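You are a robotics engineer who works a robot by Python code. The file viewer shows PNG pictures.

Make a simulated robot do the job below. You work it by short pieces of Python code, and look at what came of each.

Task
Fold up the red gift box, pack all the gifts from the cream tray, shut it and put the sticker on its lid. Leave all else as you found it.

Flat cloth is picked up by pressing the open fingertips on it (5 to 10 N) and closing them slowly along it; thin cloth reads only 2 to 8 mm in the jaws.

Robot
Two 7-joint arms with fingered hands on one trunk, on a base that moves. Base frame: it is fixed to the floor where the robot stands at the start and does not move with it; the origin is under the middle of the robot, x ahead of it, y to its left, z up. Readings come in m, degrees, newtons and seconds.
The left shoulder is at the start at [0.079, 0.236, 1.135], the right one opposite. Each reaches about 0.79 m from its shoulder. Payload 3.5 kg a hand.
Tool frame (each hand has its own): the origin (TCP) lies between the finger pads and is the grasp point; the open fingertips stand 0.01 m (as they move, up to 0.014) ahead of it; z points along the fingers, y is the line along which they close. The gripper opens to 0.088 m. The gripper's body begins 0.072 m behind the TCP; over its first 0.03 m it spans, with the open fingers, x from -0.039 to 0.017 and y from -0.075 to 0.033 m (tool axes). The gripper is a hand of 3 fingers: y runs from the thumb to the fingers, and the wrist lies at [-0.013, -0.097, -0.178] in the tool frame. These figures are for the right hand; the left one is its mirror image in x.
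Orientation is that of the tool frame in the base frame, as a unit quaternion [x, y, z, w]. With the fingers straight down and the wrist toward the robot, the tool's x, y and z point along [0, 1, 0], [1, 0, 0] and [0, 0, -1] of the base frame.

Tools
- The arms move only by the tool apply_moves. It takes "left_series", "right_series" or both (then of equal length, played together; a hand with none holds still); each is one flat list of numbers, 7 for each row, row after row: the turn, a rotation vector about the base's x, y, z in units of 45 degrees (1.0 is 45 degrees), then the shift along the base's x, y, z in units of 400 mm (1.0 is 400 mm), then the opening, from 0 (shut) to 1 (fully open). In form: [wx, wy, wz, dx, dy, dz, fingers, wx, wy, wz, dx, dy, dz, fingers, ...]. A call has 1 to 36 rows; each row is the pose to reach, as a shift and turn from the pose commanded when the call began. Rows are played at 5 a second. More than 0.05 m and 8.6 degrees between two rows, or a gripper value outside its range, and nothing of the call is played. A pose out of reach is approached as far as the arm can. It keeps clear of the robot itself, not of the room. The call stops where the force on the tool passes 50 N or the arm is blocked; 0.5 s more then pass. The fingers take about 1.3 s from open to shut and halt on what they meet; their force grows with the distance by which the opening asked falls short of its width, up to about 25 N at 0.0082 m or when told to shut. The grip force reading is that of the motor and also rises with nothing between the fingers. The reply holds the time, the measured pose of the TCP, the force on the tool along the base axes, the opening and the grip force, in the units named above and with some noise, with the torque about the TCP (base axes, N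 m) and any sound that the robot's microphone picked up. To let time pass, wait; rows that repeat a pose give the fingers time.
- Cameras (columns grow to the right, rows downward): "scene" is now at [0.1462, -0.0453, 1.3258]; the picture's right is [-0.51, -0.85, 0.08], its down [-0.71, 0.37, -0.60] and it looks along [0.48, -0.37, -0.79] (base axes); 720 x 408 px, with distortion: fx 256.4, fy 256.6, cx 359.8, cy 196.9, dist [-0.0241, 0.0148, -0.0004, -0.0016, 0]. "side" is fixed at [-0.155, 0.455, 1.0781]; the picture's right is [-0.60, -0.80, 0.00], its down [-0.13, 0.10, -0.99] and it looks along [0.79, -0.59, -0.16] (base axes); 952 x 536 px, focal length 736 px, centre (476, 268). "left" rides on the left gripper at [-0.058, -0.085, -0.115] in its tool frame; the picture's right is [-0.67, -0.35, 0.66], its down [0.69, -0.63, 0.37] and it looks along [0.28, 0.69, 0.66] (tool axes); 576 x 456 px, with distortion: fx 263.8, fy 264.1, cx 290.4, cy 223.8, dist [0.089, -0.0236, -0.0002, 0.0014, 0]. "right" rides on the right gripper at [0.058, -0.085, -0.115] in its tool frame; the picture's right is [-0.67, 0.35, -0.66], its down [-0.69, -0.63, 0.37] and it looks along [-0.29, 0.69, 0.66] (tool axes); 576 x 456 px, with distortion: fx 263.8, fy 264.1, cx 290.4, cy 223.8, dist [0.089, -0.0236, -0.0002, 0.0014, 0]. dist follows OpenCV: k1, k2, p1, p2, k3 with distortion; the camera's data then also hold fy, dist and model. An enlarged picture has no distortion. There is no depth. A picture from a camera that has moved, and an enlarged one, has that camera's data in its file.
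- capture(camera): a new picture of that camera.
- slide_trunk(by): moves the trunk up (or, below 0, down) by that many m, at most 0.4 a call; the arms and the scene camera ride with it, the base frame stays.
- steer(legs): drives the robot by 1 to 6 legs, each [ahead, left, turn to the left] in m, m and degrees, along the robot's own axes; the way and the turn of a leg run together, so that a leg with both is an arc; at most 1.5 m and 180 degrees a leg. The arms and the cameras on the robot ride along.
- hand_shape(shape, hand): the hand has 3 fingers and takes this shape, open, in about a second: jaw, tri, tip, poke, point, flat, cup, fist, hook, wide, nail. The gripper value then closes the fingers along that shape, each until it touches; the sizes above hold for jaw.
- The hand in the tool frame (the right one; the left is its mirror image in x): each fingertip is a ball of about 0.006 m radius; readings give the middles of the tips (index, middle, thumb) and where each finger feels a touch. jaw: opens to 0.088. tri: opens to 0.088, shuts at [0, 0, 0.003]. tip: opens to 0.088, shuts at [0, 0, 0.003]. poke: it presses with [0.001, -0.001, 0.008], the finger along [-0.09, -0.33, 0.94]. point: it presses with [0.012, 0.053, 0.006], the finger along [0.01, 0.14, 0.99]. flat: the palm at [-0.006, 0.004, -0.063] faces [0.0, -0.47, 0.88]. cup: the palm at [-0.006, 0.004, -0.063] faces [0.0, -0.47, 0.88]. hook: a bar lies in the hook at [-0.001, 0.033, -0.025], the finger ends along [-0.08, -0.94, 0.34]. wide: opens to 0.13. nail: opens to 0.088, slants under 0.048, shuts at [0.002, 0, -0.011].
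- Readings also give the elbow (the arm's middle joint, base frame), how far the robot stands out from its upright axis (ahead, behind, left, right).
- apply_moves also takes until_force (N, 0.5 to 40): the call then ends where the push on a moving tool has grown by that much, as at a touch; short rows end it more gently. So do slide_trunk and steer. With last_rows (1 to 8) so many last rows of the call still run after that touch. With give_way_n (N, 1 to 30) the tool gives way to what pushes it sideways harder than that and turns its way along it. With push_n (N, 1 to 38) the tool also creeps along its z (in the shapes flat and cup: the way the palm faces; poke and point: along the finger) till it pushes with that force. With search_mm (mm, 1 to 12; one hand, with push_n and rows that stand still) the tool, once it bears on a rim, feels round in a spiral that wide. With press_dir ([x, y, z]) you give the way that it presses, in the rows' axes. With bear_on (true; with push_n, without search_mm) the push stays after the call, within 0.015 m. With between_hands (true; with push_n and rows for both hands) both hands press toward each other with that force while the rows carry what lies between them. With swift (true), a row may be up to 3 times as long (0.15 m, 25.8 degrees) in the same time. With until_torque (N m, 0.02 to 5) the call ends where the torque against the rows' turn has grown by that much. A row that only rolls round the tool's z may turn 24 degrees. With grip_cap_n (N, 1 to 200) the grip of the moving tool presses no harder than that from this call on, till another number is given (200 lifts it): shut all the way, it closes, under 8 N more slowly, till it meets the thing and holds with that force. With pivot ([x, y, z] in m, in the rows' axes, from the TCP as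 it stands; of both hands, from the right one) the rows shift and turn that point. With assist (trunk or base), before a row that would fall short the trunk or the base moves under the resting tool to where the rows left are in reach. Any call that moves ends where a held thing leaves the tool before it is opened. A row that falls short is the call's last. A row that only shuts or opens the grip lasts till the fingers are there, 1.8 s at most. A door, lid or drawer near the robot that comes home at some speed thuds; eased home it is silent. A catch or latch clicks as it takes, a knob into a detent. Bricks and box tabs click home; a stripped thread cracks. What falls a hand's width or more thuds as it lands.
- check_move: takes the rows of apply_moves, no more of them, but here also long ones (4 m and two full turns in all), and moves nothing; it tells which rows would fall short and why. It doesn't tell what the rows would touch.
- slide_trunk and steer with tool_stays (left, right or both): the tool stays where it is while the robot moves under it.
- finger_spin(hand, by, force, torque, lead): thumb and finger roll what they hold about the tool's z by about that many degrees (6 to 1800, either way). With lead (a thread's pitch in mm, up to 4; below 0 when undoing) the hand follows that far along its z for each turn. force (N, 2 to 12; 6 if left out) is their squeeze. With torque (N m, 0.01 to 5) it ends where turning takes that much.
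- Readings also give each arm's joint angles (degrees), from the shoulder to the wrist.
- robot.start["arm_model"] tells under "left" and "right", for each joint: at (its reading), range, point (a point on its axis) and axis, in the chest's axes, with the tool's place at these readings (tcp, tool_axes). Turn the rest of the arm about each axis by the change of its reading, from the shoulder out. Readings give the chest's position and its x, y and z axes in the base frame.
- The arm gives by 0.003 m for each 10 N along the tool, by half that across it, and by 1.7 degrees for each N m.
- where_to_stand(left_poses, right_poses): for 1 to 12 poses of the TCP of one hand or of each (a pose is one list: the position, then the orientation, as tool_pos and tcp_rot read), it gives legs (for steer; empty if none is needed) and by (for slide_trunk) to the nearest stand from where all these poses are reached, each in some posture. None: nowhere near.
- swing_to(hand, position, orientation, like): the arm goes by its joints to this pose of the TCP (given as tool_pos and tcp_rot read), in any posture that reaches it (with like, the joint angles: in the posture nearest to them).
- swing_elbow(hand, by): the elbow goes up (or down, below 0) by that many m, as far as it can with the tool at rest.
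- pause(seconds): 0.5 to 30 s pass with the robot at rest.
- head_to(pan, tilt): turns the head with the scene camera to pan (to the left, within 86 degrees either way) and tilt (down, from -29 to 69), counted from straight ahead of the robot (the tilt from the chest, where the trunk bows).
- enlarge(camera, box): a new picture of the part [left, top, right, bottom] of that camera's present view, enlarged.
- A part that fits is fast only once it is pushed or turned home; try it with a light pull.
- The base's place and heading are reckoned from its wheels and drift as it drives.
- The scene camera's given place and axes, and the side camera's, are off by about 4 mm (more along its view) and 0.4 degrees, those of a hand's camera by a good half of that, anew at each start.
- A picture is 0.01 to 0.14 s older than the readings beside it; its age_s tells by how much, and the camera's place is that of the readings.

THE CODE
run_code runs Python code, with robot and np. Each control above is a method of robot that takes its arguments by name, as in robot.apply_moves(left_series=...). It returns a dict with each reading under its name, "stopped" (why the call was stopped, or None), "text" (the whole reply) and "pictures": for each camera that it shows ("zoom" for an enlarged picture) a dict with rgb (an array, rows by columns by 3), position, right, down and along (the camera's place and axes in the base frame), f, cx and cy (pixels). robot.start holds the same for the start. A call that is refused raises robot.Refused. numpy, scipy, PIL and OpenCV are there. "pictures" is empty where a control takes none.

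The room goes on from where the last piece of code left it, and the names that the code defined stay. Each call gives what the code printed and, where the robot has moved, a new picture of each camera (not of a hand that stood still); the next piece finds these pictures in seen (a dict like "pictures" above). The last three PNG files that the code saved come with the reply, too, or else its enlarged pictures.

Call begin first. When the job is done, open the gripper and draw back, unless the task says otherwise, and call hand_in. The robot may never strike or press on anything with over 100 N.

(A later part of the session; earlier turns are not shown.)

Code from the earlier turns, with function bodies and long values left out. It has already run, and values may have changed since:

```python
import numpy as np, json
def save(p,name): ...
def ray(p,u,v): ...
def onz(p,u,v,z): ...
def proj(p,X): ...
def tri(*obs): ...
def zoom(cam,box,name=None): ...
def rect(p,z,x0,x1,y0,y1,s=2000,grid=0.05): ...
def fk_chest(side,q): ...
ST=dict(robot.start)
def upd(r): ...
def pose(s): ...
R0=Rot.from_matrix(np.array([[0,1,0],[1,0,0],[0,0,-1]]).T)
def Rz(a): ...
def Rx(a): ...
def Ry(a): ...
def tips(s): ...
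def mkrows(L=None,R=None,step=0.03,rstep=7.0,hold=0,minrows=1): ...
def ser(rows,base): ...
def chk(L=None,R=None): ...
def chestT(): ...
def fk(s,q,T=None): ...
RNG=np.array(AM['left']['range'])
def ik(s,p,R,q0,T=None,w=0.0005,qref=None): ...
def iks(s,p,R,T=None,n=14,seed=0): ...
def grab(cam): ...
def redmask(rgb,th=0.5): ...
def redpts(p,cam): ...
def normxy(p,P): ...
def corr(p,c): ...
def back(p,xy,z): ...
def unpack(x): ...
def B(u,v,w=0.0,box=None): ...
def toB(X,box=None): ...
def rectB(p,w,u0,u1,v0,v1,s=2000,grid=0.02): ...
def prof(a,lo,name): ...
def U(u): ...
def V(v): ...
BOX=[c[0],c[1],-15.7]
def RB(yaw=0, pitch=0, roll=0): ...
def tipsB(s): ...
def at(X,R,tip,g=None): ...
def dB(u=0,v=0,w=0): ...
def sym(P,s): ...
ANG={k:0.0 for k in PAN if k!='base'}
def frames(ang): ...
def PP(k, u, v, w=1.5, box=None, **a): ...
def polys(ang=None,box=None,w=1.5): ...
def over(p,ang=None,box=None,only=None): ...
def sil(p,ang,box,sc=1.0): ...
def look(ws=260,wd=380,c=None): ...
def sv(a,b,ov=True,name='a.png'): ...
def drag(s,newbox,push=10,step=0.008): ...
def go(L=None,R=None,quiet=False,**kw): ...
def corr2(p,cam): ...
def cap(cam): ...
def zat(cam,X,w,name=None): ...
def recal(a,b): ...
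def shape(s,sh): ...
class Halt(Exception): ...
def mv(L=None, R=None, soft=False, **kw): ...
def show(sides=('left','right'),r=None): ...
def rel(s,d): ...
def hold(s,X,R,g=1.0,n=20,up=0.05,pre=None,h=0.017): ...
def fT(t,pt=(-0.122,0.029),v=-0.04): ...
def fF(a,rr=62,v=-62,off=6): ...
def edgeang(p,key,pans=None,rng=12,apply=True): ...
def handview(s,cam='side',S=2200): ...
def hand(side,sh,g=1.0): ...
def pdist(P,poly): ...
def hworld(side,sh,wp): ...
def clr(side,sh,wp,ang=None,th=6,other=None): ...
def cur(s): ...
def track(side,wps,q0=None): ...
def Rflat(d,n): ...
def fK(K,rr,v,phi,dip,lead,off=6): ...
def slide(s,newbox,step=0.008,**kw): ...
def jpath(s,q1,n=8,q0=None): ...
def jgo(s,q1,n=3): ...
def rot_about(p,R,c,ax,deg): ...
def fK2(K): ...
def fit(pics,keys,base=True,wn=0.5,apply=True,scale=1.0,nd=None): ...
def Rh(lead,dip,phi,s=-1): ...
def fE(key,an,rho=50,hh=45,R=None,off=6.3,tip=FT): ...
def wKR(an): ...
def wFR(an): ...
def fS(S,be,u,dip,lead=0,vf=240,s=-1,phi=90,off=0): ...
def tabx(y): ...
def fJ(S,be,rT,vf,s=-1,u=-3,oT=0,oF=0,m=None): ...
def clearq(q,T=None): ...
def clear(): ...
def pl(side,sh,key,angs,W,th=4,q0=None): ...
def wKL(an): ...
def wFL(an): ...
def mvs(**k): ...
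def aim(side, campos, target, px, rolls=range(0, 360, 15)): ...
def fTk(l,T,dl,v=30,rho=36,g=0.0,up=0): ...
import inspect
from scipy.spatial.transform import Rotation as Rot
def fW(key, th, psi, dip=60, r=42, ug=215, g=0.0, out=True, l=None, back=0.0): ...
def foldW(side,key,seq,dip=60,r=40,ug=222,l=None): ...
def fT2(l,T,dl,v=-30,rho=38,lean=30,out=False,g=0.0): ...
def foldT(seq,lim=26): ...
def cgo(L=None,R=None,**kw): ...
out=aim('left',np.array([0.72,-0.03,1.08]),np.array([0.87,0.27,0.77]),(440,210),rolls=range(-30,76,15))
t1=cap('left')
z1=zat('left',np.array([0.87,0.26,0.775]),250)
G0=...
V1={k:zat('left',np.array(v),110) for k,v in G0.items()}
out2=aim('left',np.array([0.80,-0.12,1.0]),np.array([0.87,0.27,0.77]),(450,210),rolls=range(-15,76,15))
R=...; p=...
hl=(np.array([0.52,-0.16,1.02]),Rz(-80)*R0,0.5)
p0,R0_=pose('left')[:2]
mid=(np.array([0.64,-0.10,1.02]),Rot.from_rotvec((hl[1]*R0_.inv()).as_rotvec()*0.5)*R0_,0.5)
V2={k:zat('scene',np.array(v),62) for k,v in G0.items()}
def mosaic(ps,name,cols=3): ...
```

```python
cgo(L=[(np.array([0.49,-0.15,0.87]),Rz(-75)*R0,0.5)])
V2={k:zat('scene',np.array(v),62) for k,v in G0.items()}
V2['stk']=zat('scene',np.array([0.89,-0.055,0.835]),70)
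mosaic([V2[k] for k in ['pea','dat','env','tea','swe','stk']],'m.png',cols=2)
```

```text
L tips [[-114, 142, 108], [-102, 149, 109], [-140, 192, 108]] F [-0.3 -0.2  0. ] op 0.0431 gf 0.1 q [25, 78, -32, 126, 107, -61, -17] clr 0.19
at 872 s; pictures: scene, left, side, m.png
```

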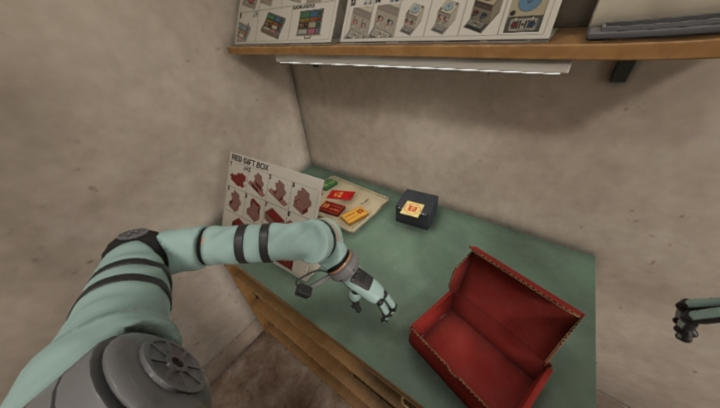

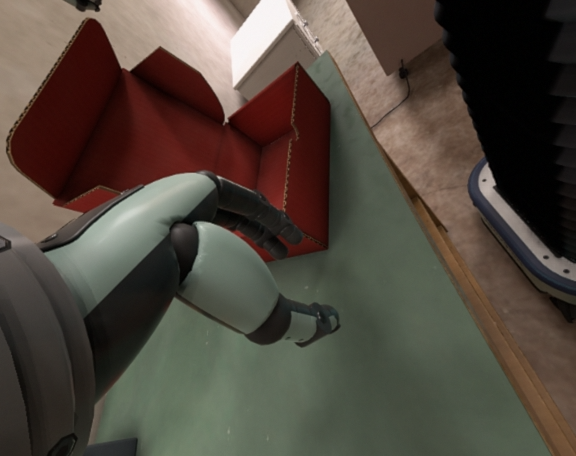

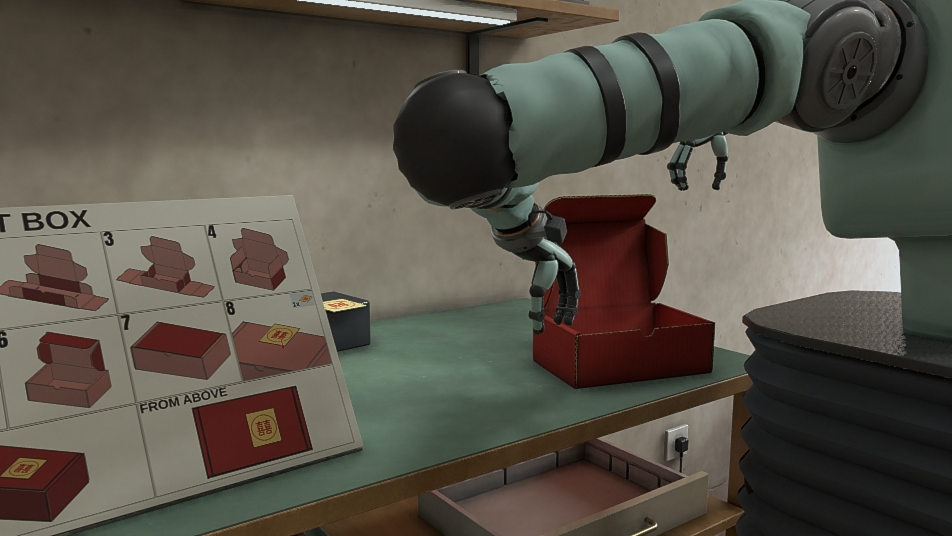

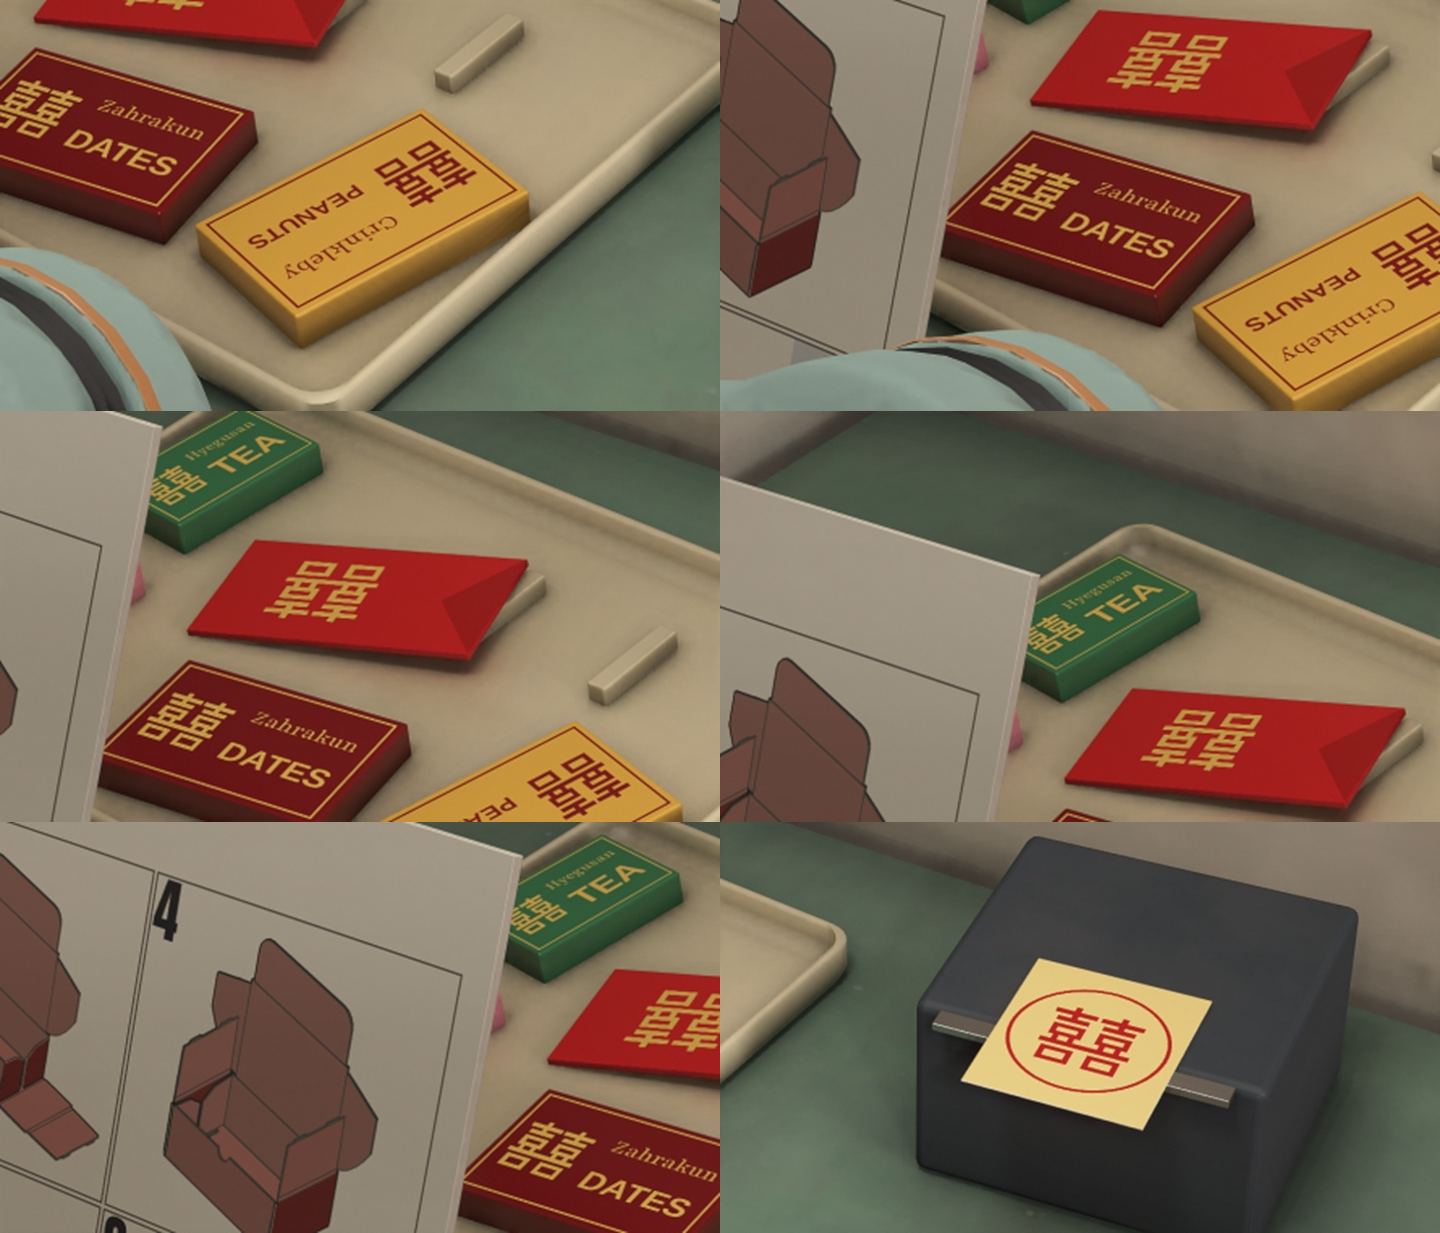

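```python
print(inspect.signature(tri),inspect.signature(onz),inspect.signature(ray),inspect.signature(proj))
def tri2(obs):
    A=np.zeros((3,3)); b_=np.zeros(3); rs=[]
    for p,(u,v) in obs:
        o=np.array(p['position']); X=onz(p,u,v,0.5) if len(inspect.signature(onz).parameters)>=4 else onz(p,(u,v),0.5)
        d=X-o; d/=np.linalg.norm(d); M=np.eye(3)-np.outer(d,d); A+=M; b_+=M@o; rs.append((o,M))
    X=np.linalg.solve(A,b_)
    return X,max(np.linalg.norm(M@(X-o)) for o,M in rs)
C={'pea':[((222,34),(298,316)),((425,61),(198,227)),((358,404),(423,110)),((162,397),(529,192)),((197,33),(301,347))],
'dat':[((120,185),(438,294)),((429,285),(313,131)),((154,398),(531,194)),((86,183),(440,326))],
'env':[((156,262),(470,244)),((437,68),(189,220)),((477,232),(256,130)),((211,430),(528,149))],
'tea':[((250,137),(340,261)),((329,342),(401,144)),((216,360),(477,181)),((210,130),(342,291))],
'stk':[((216,357),(492,180)),((119,175),(423,308))]}
for k,l in C.items():
    print(k)
    for a_,b_ in l:
        X,e=tri2([(V1[k],a_),(V2[k],b_)]); print('  ',np.round(X,4),round(e*1000,1))
```

```text
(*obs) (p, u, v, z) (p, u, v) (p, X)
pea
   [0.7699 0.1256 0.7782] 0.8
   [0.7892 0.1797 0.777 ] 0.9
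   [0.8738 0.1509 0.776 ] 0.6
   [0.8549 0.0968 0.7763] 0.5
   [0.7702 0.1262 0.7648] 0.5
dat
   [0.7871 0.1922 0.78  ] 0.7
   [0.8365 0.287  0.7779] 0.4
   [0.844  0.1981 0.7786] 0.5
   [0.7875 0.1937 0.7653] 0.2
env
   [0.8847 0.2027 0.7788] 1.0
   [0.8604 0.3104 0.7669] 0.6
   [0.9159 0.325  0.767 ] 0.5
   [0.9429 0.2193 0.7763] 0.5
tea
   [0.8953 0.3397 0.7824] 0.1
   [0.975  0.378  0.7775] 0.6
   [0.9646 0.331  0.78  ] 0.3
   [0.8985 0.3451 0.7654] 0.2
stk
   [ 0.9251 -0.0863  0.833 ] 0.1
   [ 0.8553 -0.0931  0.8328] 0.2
at 872 s; pictures: none, as the robot has not moved
```

```python
for z in (0.779,0.781,0.783):
    P=[onz(V1['swe'],u,v,z) for u,v in ((244,115),(389,100),(348,379),(212,401))]
    print(z,np.round(P,4)[:,:2].tolist())
print('bottom',[np.round(onz(V1['swe'],u,v,0.7645),4) for u,v in ((191,118),(161,394))])
print('tea',[np.round(onz(V1['tea'],u,v,0.7805),4) for u,v in ((250,137),(368,122),(329,342),(216,360))])
c=cap('left')
r1=rect(V1['all'],0.776,0.70,1.03,0.04,0.46,1700); r2=rect(c,0.15,-0.05,0.55,-0.7,0.05,950)
print(r1.shape,r2.shape)
mosaic([r1,r2],'m.png',cols=2)
```

```text
0.779 [[0.7954, 0.3526], [0.8023, 0.4038], [0.8795, 0.3941], [0.8725, 0.3438]]
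0.781 [[0.7949, 0.3501], [0.8017, 0.4009], [0.8784, 0.3913], [0.8715, 0.3413]]
0.783 [[0.7944, 0.3476], [0.8012, 0.3981], [0.8774, 0.3885], [0.8705, 0.3388]]
bottom [array([0.7957, 0.3522, 0.7645]), array([0.8725, 0.3426, 0.7645])]
tea [array([0.8964, 0.3421, 0.7805]), array([0.9045, 0.3865, 0.7805]), array([0.9731, 0.375 , 0.7805]), array([0.9644, 0.3309, 0.7805])]
(561, 714, 3) (570, 712, 3)
at 872 s; pictures: m.png
```

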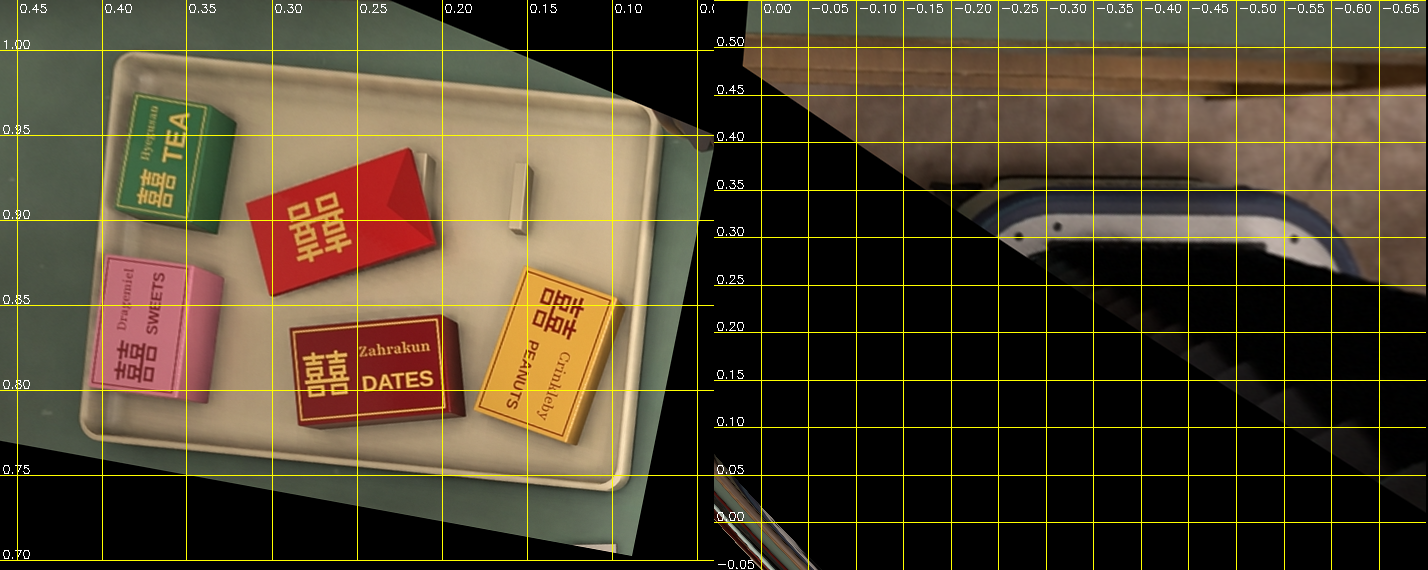

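```python
def line3(p1,a1,b1,p2,a2):
    o=np.array(p1['position']); n=np.cross(onz(p1,*a1,0.5)-o,onz(p1,*b1,0.5)-o)
    o2=np.array(p2['position']); d=onz(p2,*a2,0.5)-o2
    return o2+d*((o-o2)@n)/(d@n)
from PIL import Image
def crop(p,box,s=4):
    return np.array(Image.fromarray(p['rgb']).crop(box).resize(((box[2]-box[0])*s,(box[3]-box[1])*s),Image.BICUBIC))
print([np.round(line3(V1['pea'],(75,0),(117,454),V2['pea'],q),4) for q in ((400,349),(700,84))])
print([np.round(line3(V1['dat'],(0,50),(400,8),V2['pea'],q),4) for q in ((185,330),(280,388))])
print(tri2([(V1['tea'],(343,388)),(V2['tea'],(423,116))]))
mosaic([crop(V1['swe'],(280,0,480,150),3),crop(V1['tea'],(230,270,430,420),3),crop(V2['tea'],(330,80,530,230),3),crop(V2['pea'],(220,261,420,411),3)],'m.png',cols=2)
```

```text
[array([0.775 , 0.0906, 0.776 ]), array([0.9307, 0.0778, 0.775 ])]
[array([0.7472, 0.1506, 0.7788]), array([0.7426, 0.1114, 0.7771])]
(array([0.988 , 0.3763, 0.7836]), np.float64(0.0005693818797338483))
at 872 s; pictures: m.png
```

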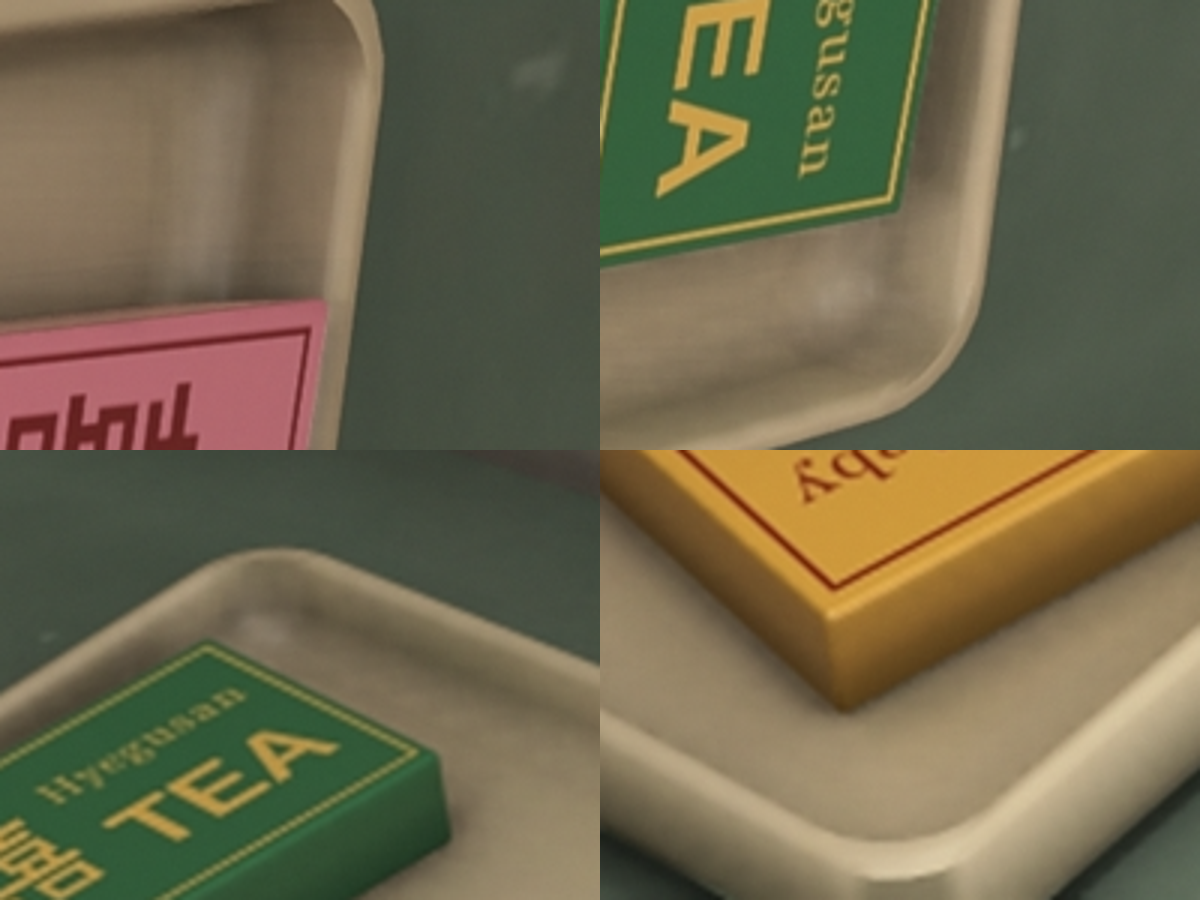

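```python
from scipy.optimize import least_squares
import time
FLO=0.7642
GF={'pea':dict(c=(0.8220,0.1382),a=-18.8,L=0.090,W=0.057,H=0.013),
    'dat':dict(c=(0.8118,0.2396),a=95.3,L=0.089,W=0.057,H=0.0145),
    'env':dict(c=(0.9010,0.2643),a=103.8,L=0.110,W=0.058,H=0.003),
    'tea':dict(c=(0.9346,0.3590),a=-9.3,L=0.070,W=0.046,H=0.016),
    'swe':dict(c=(0.8373,0.3729),a=-6.9,L=0.078,W=0.051,H=0.0155)}
TRI=np.array([(0.5185,0.76),(0.668,1.022),(0.680,1.022),(0.712,0.76)])
def dsheet(P):
    xz=P[:,[0,2]]; d=np.full(len(P),9.0); ins=np.ones(len(P),bool)
    for i in range(4):
        a_,b_=TRI[i],TRI[(i+1)%4]; e=b_-a_; t=np.clip((xz-a_)@e/(e@e),0,1)
        d=np.minimum(d,np.linalg.norm(xz-a_-t[:,None]*e,axis=1))
        ins&=(e[0]*(xz[:,1]-a_[1])-e[1]*(xz[:,0]-a_[0]))<=0
    dy=np.maximum(0.100-P[:,1],P[:,1]-0.67)
    return np.where(ins,np.where(dy>0,dy,np.maximum(-d,dy)),np.hypot(d,np.maximum(dy,0)))
def dbox(P,lo,hi):
    q=np.maximum(np.array(lo)-P,P-np.array(hi)); return np.linalg.norm(np.maximum(q,0),axis=1)+np.minimum(q.max(1),0)
def spheres(s,q,T=None):
    p,R,pts=fk(s,q,T); m=-1 if s=='left' else 1
    t=np.linspace(0,1,5)[:,None]
    loc=np.array([[m*0.062,-0.093,-0.122],[m*0.03,-0.085,-0.135],[-m*0.012,-0.065,-0.125],[-m*0.01,-0.03,-0.085],[-m*0.005,0.02,-0.06]])
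    P=np.vstack([pts[2]+(pts[3]-pts[2])*t,pts[3]+(pts[5]-pts[3])*np.linspace(0.12,1,7)[:,None],pts[6][None],p+loc@R.T])
    rad=np.r_[[0.06]*5,[0.05]*7,0.048,0.028,0.02,0.042,0.038,0.028]
    return p,R,P,rad
def envd(P):
    return np.c_[dsheet(P),1.03-P[:,0],dbox(P,(0.79,-0.62,1.255),(1.1,0.8,1.8)),0.75-P[:,1],dbox(P,(0.43,-0.56,0.0),(1.03,0.76,0.76)),dbox(P,(0.875,-0.125,0.7),(0.995,0.005,0.835))]
def clq(s,q,T=None,full=False):
    p,R,P,rad=spheres(s,q,T); D=envd(P)-rad[:,None]; D[-3:,4]=1
    return D.min(0) if full else D.min()
def standT(x,y,h,dz):
    pit=max(0,9.4-68*dz); Rh_=Rz(h)
    return (np.array([x,y,1.130+dz])+Rh_.apply([0.0214*pit/9.4,0,0]),(Rh_*Rot.from_euler('y',pit,degrees=True)).as_matrix())
def solveg(s,X,ydir,T,q0,lean=35,want=0.06):
    yd=np.array([np.cos(np.radians(ydir)),np.sin(np.radians(ydir)),0])
    def f(q):
        p,R,P,rad=spheres(s,q,T); D=envd(P)-rad[:,None]; D[-3:,4]=1
        ln=np.degrees(np.arccos(np.clip(-R[2,2],-1,1)))
        mg=np.minimum(q-RNG[:,0],RNG[:,1]-q)
        return np.r_[(p-X)*100,(R[:,1]-yd)*20,max(0,ln-lean)*0.2,ln*0.002,np.maximum(0,want-D.min(1))*4,np.maximum(0,15-mg)*0.02,max(0,30-q[3])*0.01]
    o=least_squares(f,np.clip(q0,RNG[:,0]+4,RNG[:,1]-4),bounds=(RNG[:,0]+3,RNG[:,1]-3),max_nfev=45,x_scale=30,diff_step=1e-4)
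    p,R,P,rad=spheres(s,o.x,T)
    return dict(q=o.x,err=np.linalg.norm(p-X)+np.linalg.norm(R[:,1]-yd)*0.1,cl=clq(s,o.x,T),lean=np.degrees(np.arccos(-R[2,2])),cost=o.cost,R=R,yd=ydir)
SEEDS=[np.array(v,float) for v in ([20,100,-60,60,60,-60,0],[-20,90,0,50,120,-60,-60],[60,90,-90,50,90,-70,90],[0,80,-30,50,-60,60,0])]
def bestg(s,k,T,seeds=SEEDS,along=False):
    g=GF[k]; X=np.r_[g['c'],FLO+0.010]; res=[]
    for sg in (90,-90):
        rr=[solveg(s,X,g['a']+sg+(90 if along else 0),T,q0) for q0 in seeds]
        res.append(min(rr,key=lambda r:r['cost']))
    return res
t0=time.time()
T=standT(0.18,0.25,-90,0.08)
for k in GF:
    for r in bestg('left',k,T): print(k,'yaw %4.0f err %.3f cl %.3f lean %2.0f'%(r['yd'],r['err'],r['cl'],r['lean']),np.round(r['q']).astype(int))
print(time.time()-t0)
```

```text
pea yaw   71 err 0.000 cl 0.026 lean  9 [  -7   88  -43   79 -120   87  -56]
pea yaw -109 err 0.000 cl 0.059 lean  9 [-34  81 -27  59 -17  63  47]
code130:44: RuntimeWarning: invalid value encountered in arccos
  return dict(q=o.x,err=np.linalg.norm(p-X)+np.linalg.norm(R[:,1]-yd)*0.1,cl=clq(s,o.x,T),lean=np.degrees(np.arccos(-R[2,2])),cost=o.cost,R=R,yd=ydir)
dat yaw  185 err 0.000 cl 0.060 lean nan [-29  82 -38  52 -49  88 -13]
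dat yaw    5 err 0.001 cl -0.018 lean 26 [-27  95 -46 104  58 -68 150]
env yaw  194 err 0.031 cl 0.007 lean 13 [-11  71 -91  12  -7 111 -41]
env yaw   14 err 0.000 cl 0.047 lean 25 [-42  81 -15  80  66 -66 121]
tea yaw   81 err 0.000 cl 0.046 lean 15 [  20   88 -132   68  125  -15  157]
tea yaw  -99 err 0.001 cl 0.009 lean 35 [-38  66 -64  32  52  80 -23]
swe yaw   83 err 0.000 cl 0.058 lean 26 [-34  82 -39  56 -90  78 -91]
swe yaw  -97 err 0.000 cl 0.041 lean  4 [-41  75 -70  47  35  86  -3]
18.748756647109985
at 872 s; pictures: none, as the robot has not moved
```

```python
import warnings; warnings.filterwarnings('ignore')
SE2=[np.array(v,float) for v in ([-30,82,-35,60,-60,75,-40],[-30,85,-30,70,100,-70,110],[-35,75,-60,50,30,85,0],[-30,85,-30,70,-150,-70,-140])]
t0=time.time()
for st in ((0.175,0.33,-90,0.10),(0.175,0.33,-90,0.18),(0.175,0.22,-90,0.16),(0.16,0.28,-75,0.14)):
    T=standT(*st); print(st)
    for k in GF:
        print('  ',k,' | '.join('yaw %4.0f e %.3f cl %.3f ln %2.0f %s'%(r['yd'],r['err'],r['cl'],r['lean'],np.round(r['q']).astype(int).tolist()) for r in bestg('left',k,T,SE2)))
print(time.time()-t0)
```

```text
(0.175, 0.33, -90, 0.1)
   pea yaw   71 e 0.000 cl 0.028 ln  8 [43, 80, -107, 63, -93, 76, -57] | yaw -109 e 0.000 cl 0.060 ln  0 [-23, 80, -30, 61, -17, 46, 54]
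   dat yaw  185 e 0.000 cl 0.061 ln  0 [-1, 81, -71, 44, -37, 90, -13] | yaw    5 e 0.001 cl -0.018 ln 22 [42, 91, -121, 97, -149, 57, -54]
   env yaw  194 e 0.033 cl 0.013 ln 22 [-8, 68, -66, 12, -24, 105, -36] | yaw   14 e 0.000 cl 0.047 ln 24 [-16, 83, -40, 72, 73, -68, 123]
   tea yaw   81 e 0.000 cl 0.049 ln 15 [-25, 83, -41, 63, -120, 58, -33] | yaw  -99 e 0.000 cl 0.038 ln 29 [-27, 74, -73, 40, 56, 70, -15]
   swe yaw   83 e 0.000 cl 0.057 ln 16 [-33, 78, -24, 64, 116, -84, 156] | yaw  -97 e 0.000 cl 0.057 ln nan [-29, 80, -76, 52, 36, 77, 6]
(0.175, 0.33, -90, 0.18)
   pea yaw   71 e 0.000 cl 0.012 ln  4 [35, 62, -111, 41, -84, 69, -56] | yaw -109 e 0.000 cl 0.054 ln  4 [2, 71, -78, 43, -134, -50, -127]
   dat yaw  185 e 0.013 cl 0.028 ln 14 [0, 59, -73, 13, -32, 97, -32] | yaw    5 e 0.001 cl -0.019 ln 19 [26, 77, -111, 81, -149, 52, -48]
   env yaw  194 e 0.064 cl 0.046 ln 23 [-6, 62, -70, 11, -19, 89, -30] | yaw   14 e 0.000 cl 0.043 ln 18 [15, 74, -98, 55, -122, 40, -72]
   tea yaw   81 e 0.000 cl 0.044 ln 16 [3, 68, -91, 37, -89, 43, -36] | yaw  -99 e 0.017 cl -0.002 ln 37 [-21, 53, -72, 13, 53, 65, -14]
   swe yaw   83 e 0.000 cl 0.054 ln 13 [-6, 71, -71, 45, -87, 66, -70] | yaw  -97 e 0.000 cl 0.034 ln  9 [-24, 65, -80, 35, 43, 71, 2]
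(0.175, 0.22, -90, 0.16)
   pea yaw   71 e 0.000 cl 0.029 ln  7 [35, 75, -123, 63, -76, 51, -51] | yaw -109 e 0.000 cl 0.059 ln  1 [-16, 73, -64, 44, 10, 63, 24]
   dat yaw  185 e 0.007 cl 0.027 ln  2 [-9, 62, -79, 14, -32, 101, -34] | yaw    5 e 0.001 cl -0.018 ln 24 [-4, 84, -82, 88, 48, -57, 157]
   env yaw  194 e 0.065 cl 0.046 ln 15 [-15, 64, -75, 11, -19, 93, -32] | yaw   14 e 0.000 cl 0.044 ln 22 [-23, 75, -48, 62, 60, -48, 124]
   tea yaw   81 e 0.000 cl 0.048 ln 16 [-13, 71, -84, 41, -83, 31, -38] | yaw  -99 e 0.038 cl -0.014 ln 39 [-30, 52, -79, 12, 63, 73, -20]
   swe yaw   83 e 0.000 cl 0.055 ln 14 [-22, 73, -66, 47, -79, 57, -77] | yaw  -97 e 0.001 cl -0.007 ln 22 [-37, 55, -70, 25, 44, 81, -15]
(0.16, 0.28, -75, 0.14)
   pea yaw   71 e 0.000 cl 0.013 ln  5 [54, 57, -126, 47, -86, 72, -58] | yaw -109 e 0.000 cl 0.054 ln  3 [28, 74, -100, 50, 15, 49, 32]
   dat yaw  185 e 0.004 cl 0.019 ln 15 [17, 62, -81, 15, -45, 103, -32] | yaw    5 e 0.001 cl -0.019 ln 18 [53, 74, -132, 86, -149, 53, -52]
   env yaw  194 e 0.056 cl 0.030 ln 24 [11, 64, -69, 12, -39, 95, -30] | yaw   14 e 0.000 cl 0.042 ln 17 [34, 76, -107, 62, -130, 46, -77]
   tea yaw   81 e 0.000 cl 0.048 ln 16 [26, 73, -109, 46, -96, 46, -36] | yaw  -99 e 0.003 cl -0.007 ln 35 [-4, 63, -93, 17, 52, 68, -12]
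   swe yaw   83 e 0.000 cl 0.055 ln 14 [23, 77, -100, 52, -86, 68, -72] | yaw  -97 e 0.000 cl 0.039 ln  5 [0, 76, -103, 43, 39, 72, 6]
61.35366916656494
at 872 s; pictures: none, as the robot has not moved
```

```python
def solvep(s,X,Rt,T,q0,want=0.07,qw=0.0):
    Rm=Rt.as_matrix() if hasattr(Rt,'as_matrix') else Rt; q0=np.array(q0,float)
    def f(q):
        p,R,P,rad=spheres(s,q,T); D=envd(P)-rad[:,None]; D[-3:,4]=1
        mg=np.minimum(q-RNG[:,0],RNG[:,1]-q)
        return np.r_[(p-X)*100,(R-Rm).ravel()*14,np.maximum(0,want-D.min(1))*4,np.maximum(0,15-mg)*0.02,(q-q0)*qw]
    o=least_squares(f,np.clip(q0,RNG[:,0]+4,RNG[:,1]-4),bounds=(RNG[:,0]+3,RNG[:,1]-3),max_nfev=45,x_scale=30,diff_step=1e-4)
    p,R,P,rad=spheres(s,o.x,T)
    return dict(q=o.x,err=np.linalg.norm(p-X)+np.linalg.norm(R-Rm)*0.07,cl=clq(s,o.x,T),cost=o.cost,elb=P[4])
T=standT(0.175,0.30,-90,0.07)
GS={}
for k,yd,q0 in (('pea',-108.8,[-23,80,-30,61,-17,46,54]),('dat',185.3,[-1,81,-71,44,-37,90,-13]),('env',13.8,[15,74,-98,55,-122,40,-72]),('tea',-99.3,[-27,74,-73,40,56,70,-15]),('tea2',80.7,[-25,83,-41,63,-120,58,-33]),('swe',-96.9,[-29,80,-76,52,36,77,6])):
    r=solveg('left',np.r_[GF[k[:3]]['c'],FLO+0.01],yd,T,np.array(q0,float)); GS[k]=r
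    print(k,'e %.3f cl %.3f'%(r['err'],r['cl']),np.round(r['q']).astype(int).tolist(),np.round(r['R'][:,2],2))
for bx in ((0.60,-0.2,-18),(0.60,-0.2,-45),(0.60,-0.2,-75)):
    print(bx)
    for k,r in GS.items():
        Rp=Rz(bx[2]-r['yd']+(360 if r['yd']>180 else 0)).as_matrix()@r['R']
        X=B(0.004,0.0,0.02,box=list(bx))
        rr=[solvep('left',X,Rp,T,q0) for q0 in (r['q'],[40,60,-60,70,-60,60,-30],[40,50,-50,80,60,-70,110])]
        print('   ',k,' | '.join('e %.3f cl %.3f %s'%(x['err'],x['cl'],np.round(x['q']).astype(int).tolist()) for x in rr))
```

```text
pea e 0.000 cl 0.060 [-37, 82, -16, 68, -18, 48, 53] [-0.03  0.01 -1.  ]
dat e 0.000 cl 0.059 [-9, 88, -63, 53, -39, 88, -11] [-0.    0.05 -1.  ]
env e 0.000 cl 0.041 [46, 90, -132, 75, -112, 46, -83] [-0.13  0.53 -0.84]
tea e 0.000 cl 0.035 [-35, 76, -65, 43, 53, 74, -17] [ 0.49 -0.08 -0.87]
tea2 e 0.000 cl 0.055 [-44, 81, -17, 69, -127, 61, -35] [ 0.26 -0.04 -0.96]
swe e 0.000 cl 0.053 [-38, 82, -68, 56, 36, 80, 1] [ 0.02 -0.   -1.  ]
(0.6, -0.2, -18)
    pea e 0.000 cl 0.070 [23, 9, 16, 83, 3, -99, 91] | e 0.000 cl 0.105 [81, 57, -125, 84, -141, 65, -55] | e 0.000 cl 0.070 [59, 62, -89, 85, 68, -84, 153]
    dat e 0.000 cl 0.070 [22, 9, 17, 84, 3, -98, 91] | e 0.000 cl 0.105 [81, 57, -126, 85, -143, 64, -52] | e 0.000 cl 0.070 [59, 63, -89, 86, 66, -83, 155]
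    env e 0.000 cl 0.061 [67, 40, -98, 47, -148, 105, -120] | e 0.000 cl 0.061 [74, 38, -117, 47, -127, 96, -114] | e 0.000 cl 0.061 [57, 38, -69, 47, 81, -118, 126]
    tea e 0.000 cl 0.067 [60, 43, -79, 52, 87, -112, 130] | e 0.000 cl 0.067 [75, 40, -117, 52, -127, 93, -108] | e 0.000 cl 0.067 [55, 41, -68, 52, 80, -117, 129]
    tea2 e 0.000 cl 0.098 [84, 58, -134, 91, -157, 57, -25] | e 0.000 cl 0.098 [84, 58, -134, 91, -157, 57, -25] | e 0.000 cl 0.054 [53, 67, -86, 92, 51, -75, 165]
    swe e 0.000 cl 0.070 [59, 61, -88, 83, 70, -87, 151] | e 0.000 cl 0.106 [81, 56, -124, 82, -139, 68, -60] | e 0.000 cl 0.070 [59, 61, -88, 83, 70, -87, 151]
(0.6, -0.2, -45)
    pea e 0.000 cl 0.070 [57, 69, -91, 91, 49, -63, 131] | e 0.000 cl 0.106 [84, 61, -133, 90, -157, 48, -54] | e 0.000 cl 0.070 [57, 69, -91, 91, 49, -63, 131]
    dat e 0.000 cl 0.070 [58, 69, -92, 91, 48, -61, 133] | e 0.000 cl 0.105 [83, 62, -133, 90, -159, 47, -52] | e 0.000 cl 0.070 [58, 69, -92, 91, 48, -61, 133]
    env e 0.000 cl 0.061 [75, 48, -114, 71, -149, 87, -110] | e 0.000 cl 0.061 [81, 44, -128, 71, -137, 79, -103] | e 0.000 cl 0.061 [56, 50, -79, 71, 68, -105, 115]
    tea e 0.000 cl 0.067 [57, 52, -82, 74, 68, -100, 117] | e 0.000 cl 0.067 [82, 46, -128, 73, -138, 76, -99] | e 0.000 cl 0.067 [57, 52, -82, 74, 68, -100, 117]
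    tea2 e 0.012 cl 0.045 [49, 73, -83, 90, -161, 46, -75] | e 0.012 cl 0.045 [49, 73, -83, 90, -161, 46, -75] | e 0.000 cl 0.070 [63, 73, -105, 93, 30, -45, 152]
    swe e 0.000 cl 0.070 [58, 68, -91, 90, 52, -67, 129] | e 0.000 cl 0.106 [84, 60, -133, 89, -154, 50, -59] | e 0.000 cl 0.070 [58, 68, -91, 90, 52, -67, 129]
(0.6, -0.2, -75)
    pea e 0.000 cl 0.070 [61, 74, -101, 89, 32, -33, 108] | e 0.000 cl 0.070 [61, 74, -101, 89, 32, -33, 108] | e 0.000 cl 0.070 [61, 74, -101, 89, 32, -33, 108]
    dat e 0.000 cl 0.070 [62, 74, -102, 89, 31, -30, 110] | e 0.000 cl 0.070 [62, 74, -102, 89, 31, -30, 110] | e 0.000 cl 0.070 [62, 74, -102, 89, 31, -30, 110]
    env e 0.000 cl 0.061 [86, 50, -137, 87, -160, 65, -94] | e 0.000 cl 0.061 [18, 8, 11, 87, -7, -78, 23] | e 0.000 cl 0.061 [60, 60, -94, 88, 47, -81, 102]
    tea e 0.000 cl 0.067 [59, 62, -94, 89, 46, -77, 102] | e 0.000 cl 0.067 [18, 8, 13, 87, -3, -78, 22] | e 0.000 cl 0.067 [60, 62, -94, 89, 47, -77, 102]
    tea2 e 0.000 cl 0.038 [48, 76, -85, 85, -153, 15, -91] | e 0.000 cl 0.070 [67, 74, -115, 85, -14, -13, 156] | e 0.000 cl 0.070 [67, 74, -115, 85, -14, -13, 156]
    swe e 0.000 cl 0.070 [61, 73, -99, 90, 35, -37, 106] | e 0.000 cl 0.070 [61, 73, -99, 90, 35, -37, 106] | e 0.000 cl 0.070 [61, 73, -99, 90, 35, -37, 106]
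at 872 s; pictures: none, as the robot has not moved
```

```python
g1=(B(-0.042,0.1042,0.054),RB(-90),0.4); up=(B(-0.045,0.1042,0.105),RB(-90),0.4)
print(clr('left','jaw',g1,ANG,th=20),'|',clr('left','jaw',up,ANG,th=20))
nb=[0.595,-0.205,-14.0]
g2=(B(-0.042,0.1042,0.054,box=nb),Rz(nb[2]-90)*R0,0.0)
tr=track('left',[up,g1,g2]); print(tr,[round(clq('left',np.array(t[0],float)),3) for t in tr])
cgo(L=[(B(-0.08,0.12,0.11),RB(-80),0.4),up,g1])
mv(L=[(g1[0],g1[1],0.0)],minrows=5,hold=2,grip_cap_n=20)
slide('left',[0.576,-0.28,-16.0]); print(clq('left',np.array(ST['left_joint angles'])))
slide('left',nb); print(clq('left',np.array(ST['left_joint angles'])))
```

```text
F:idxM+13,idxP+13,idxD+14 FL:thT+16,idxT+16,midT+17 SL:thT+12,thD+16,thM+19 ML:thD+20,thM+20 IL:idxT+12,midT+13,idxD+16 | 
[([50, 53, -46, 103, 124, -88, -34], np.float64(0.0)), ([46, 49, -47, 98, 119, -86, -40], np.float64(0.0)), ([40, 60, -38, 85, 132, -94, -57], np.float64(0.0))] [np.float64(0.169), np.float64(0.141), np.float64(0.057)]
L tips [[-47, 83, 51], [-33, 82, 52], [-42, 131, 52]] F [ 0.5 -0.4  0.8] op 0.0366 gf 0.0 q [46, 51, -48, 99, 118, -84, -40] clr 0.17
  > left_touch: [[-0.0035, 0.0031, 0.0026], [0.0089, 0.0027, 0.0025], [0.0002, -0.0062, 0.002]]
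L tips [[-46, 100, 50], [-33, 98, 51], [-42, 116, 52]] F [ 0.1  0.3 -0.6] op 0.0061 gf 20.4 q [46, 50, -47, 99, 119, -86, -40] clr 0.16
  > left_touch: [[-0.0025, 0.0036, 0.0027], [0.0091, 0.0032, 0.0025], [0.0006, -0.006, 0.0015]]
L tips [[-45, 98, 53], [-34, 98, 52], [-43, 115, 53]] F [ 0.8 -0.6 -1.2] op 0.0046 gf 20.2 q [43, 57, -42, 94, 126, -88, -48] clr 0.13
0.11973990826734886
  > left_touch: [[-0.0026, 0.003, 0.0035], [0.0093, 0.003, 0.0032], [0.001, -0.0056, 0.0014]]
L tips [[-44, 99, 50], [-34, 98, 50], [-41, 115, 51]] F [-1.   0.   0.3] op 0.004 gf 20.3 q [40, 61, -39, 86, 134, -94, -57] clr 0.06
0.054433882723822255
at 884 s; pictures: scene, left, side
```

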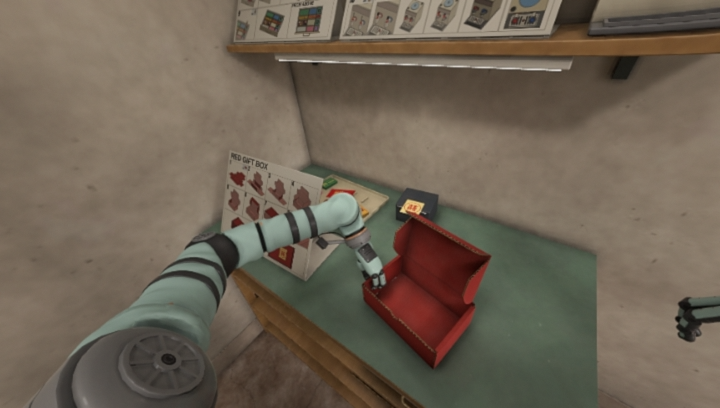

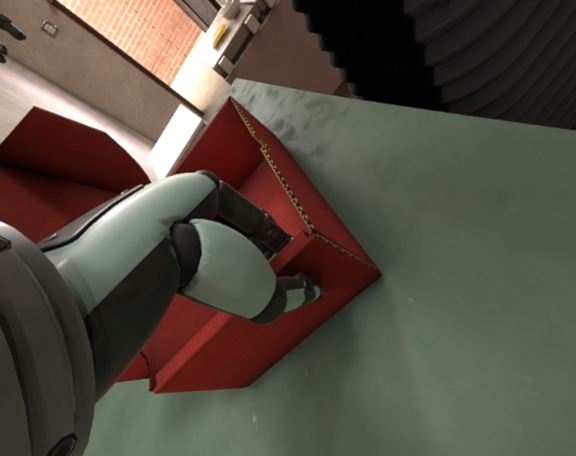

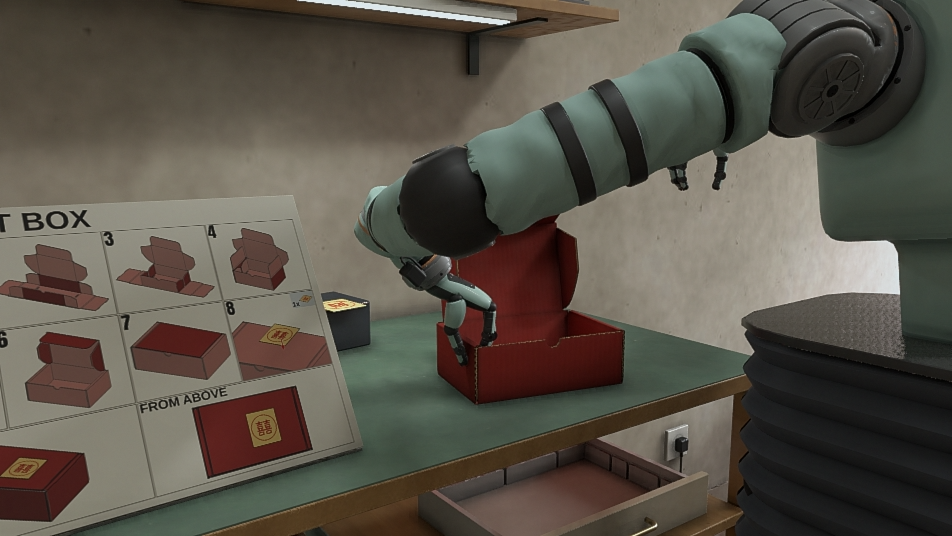

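```python
p,R=pose('left')[:2]
mv(L=[(p,R,0.35)],minrows=3,hold=1,quiet=True)
cgo(L=[(p+[-0.01,0,0.05],R,0.35),(p+[-0.06,-0.02,0.10],R,0.35),(np.array([0.46,-0.14,0.97]),Rz(-70)*R0,0.4)])
upd(robot.head_to(pan=15,tilt=45))
a=cap('scene'); b=cap('side')
BOX[:]=[0.59,-0.21,-24]
fit([a,b],[],base=True); fit([a,b],['lid','T'],base=True,scale=0.5)
sv(a,b,True)
upd(robot.head_to(pan=86,tilt=45)); s1=cap('scene')
upd(robot.head_to(pan=-86,tilt=45)); s2=cap('scene')
upd(robot.head_to(pan=15,tilt=45))
mosaic([s1,s2],'m.png',cols=1)
```

```text
L tips [[-138, 8, 208], [-126, 16, 207], [-160, 50, 208]] F [-0.1 -0.3 -0.3] op 0.0348 gf 0.1 q [25, 102, -21, 138, 123, -51, -13] clr 0.26
box [  0.5988  -0.205  -13.    ] {}
box [  0.5988  -0.2047 -13.1   ] {'lid': -12.1, 'T': 62.2}
at 897 s; pictures: scene, left, side, a.png, m.png
```

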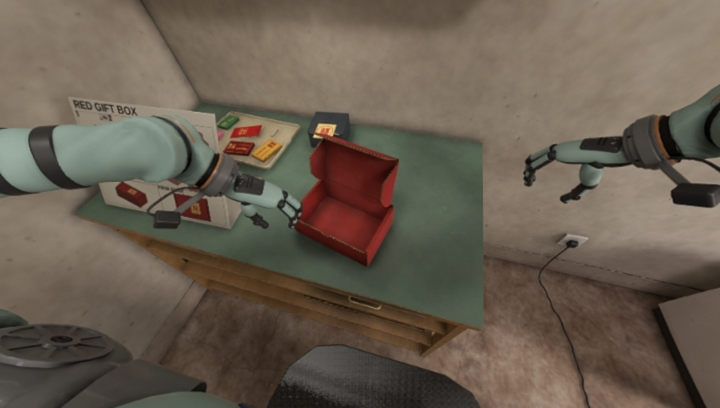

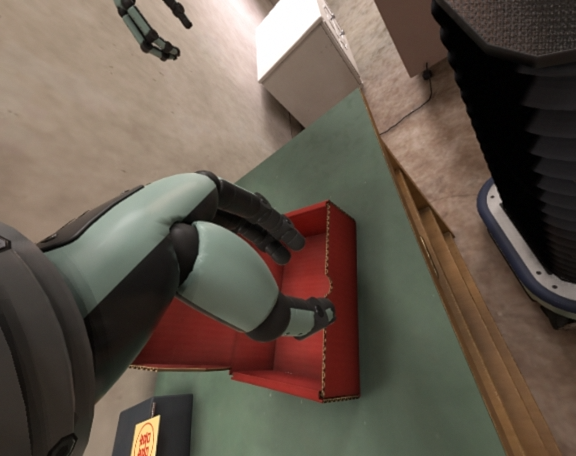

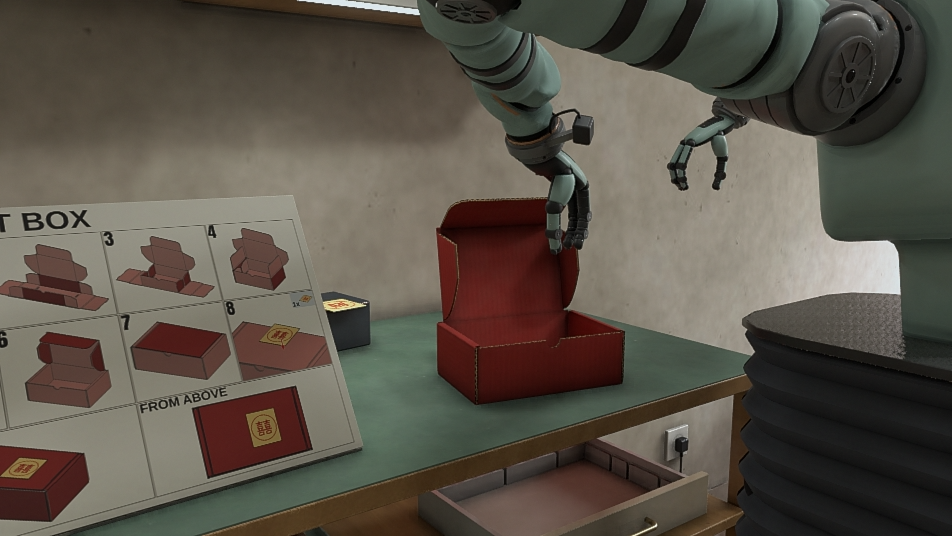

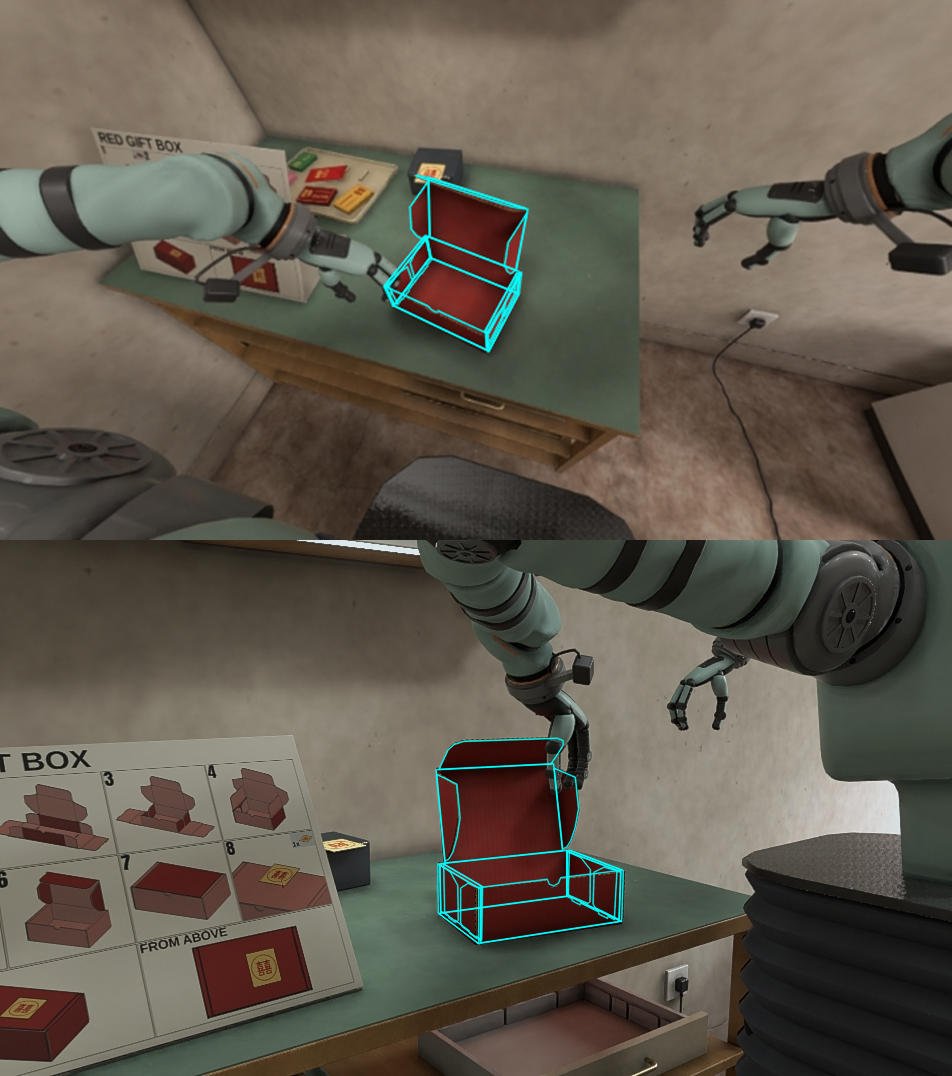

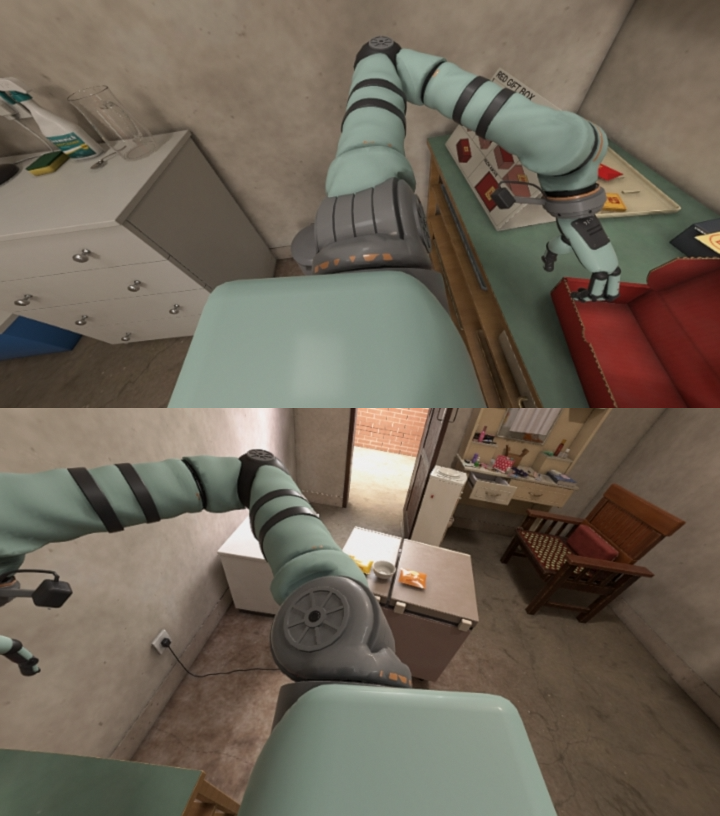

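```python
print('wall foot',np.round(onz(s1,278,268,0.0),2))
for z in (0.7,0.8,0.9): print(z,'top back',np.round(onz(s1,188,131,z),2),'top front',np.round(onz(s1,117,222,z),2))
for z in (0.25,0.35): print(z,'bin left',np.round(onz(s1,292,248,z),2),np.round(onz(s1,313,226,z),2))
c=cap('left')
# look with the left hand camera toward the left wall
upd(robot.head_to(pan=70,tilt=55)); s3=cap('scene'); upd(robot.head_to(pan=15,tilt=45))
save(s3,'s3.png')
print(ST['left_elbow'],ST['right_elbow'],ST['stands out'])
```

```text
wall foot [-0.45  0.56  0.  ]
0.7 top back [-0.84  1.16  0.7 ] top front [-0.84  0.44  0.7 ]
0.8 top back [-0.68  0.94  0.8 ] top front [-0.69  0.33  0.8 ]
0.9 top back [-0.53  0.72  0.9 ] top front [-0.53  0.22  0.9 ]
0.25 bin left [-0.27  0.52  0.25] [-0.16  0.65  0.25]
0.35 bin left [-0.23  0.44  0.35] [-0.13  0.56  0.35]
[0.2388, 0.1561, 1.2092] [0.3515, -0.8719, 1.1945] [0.515, 0.244, 0.605, 0.56]
at 901 s; pictures: scene, side, s3.png
```

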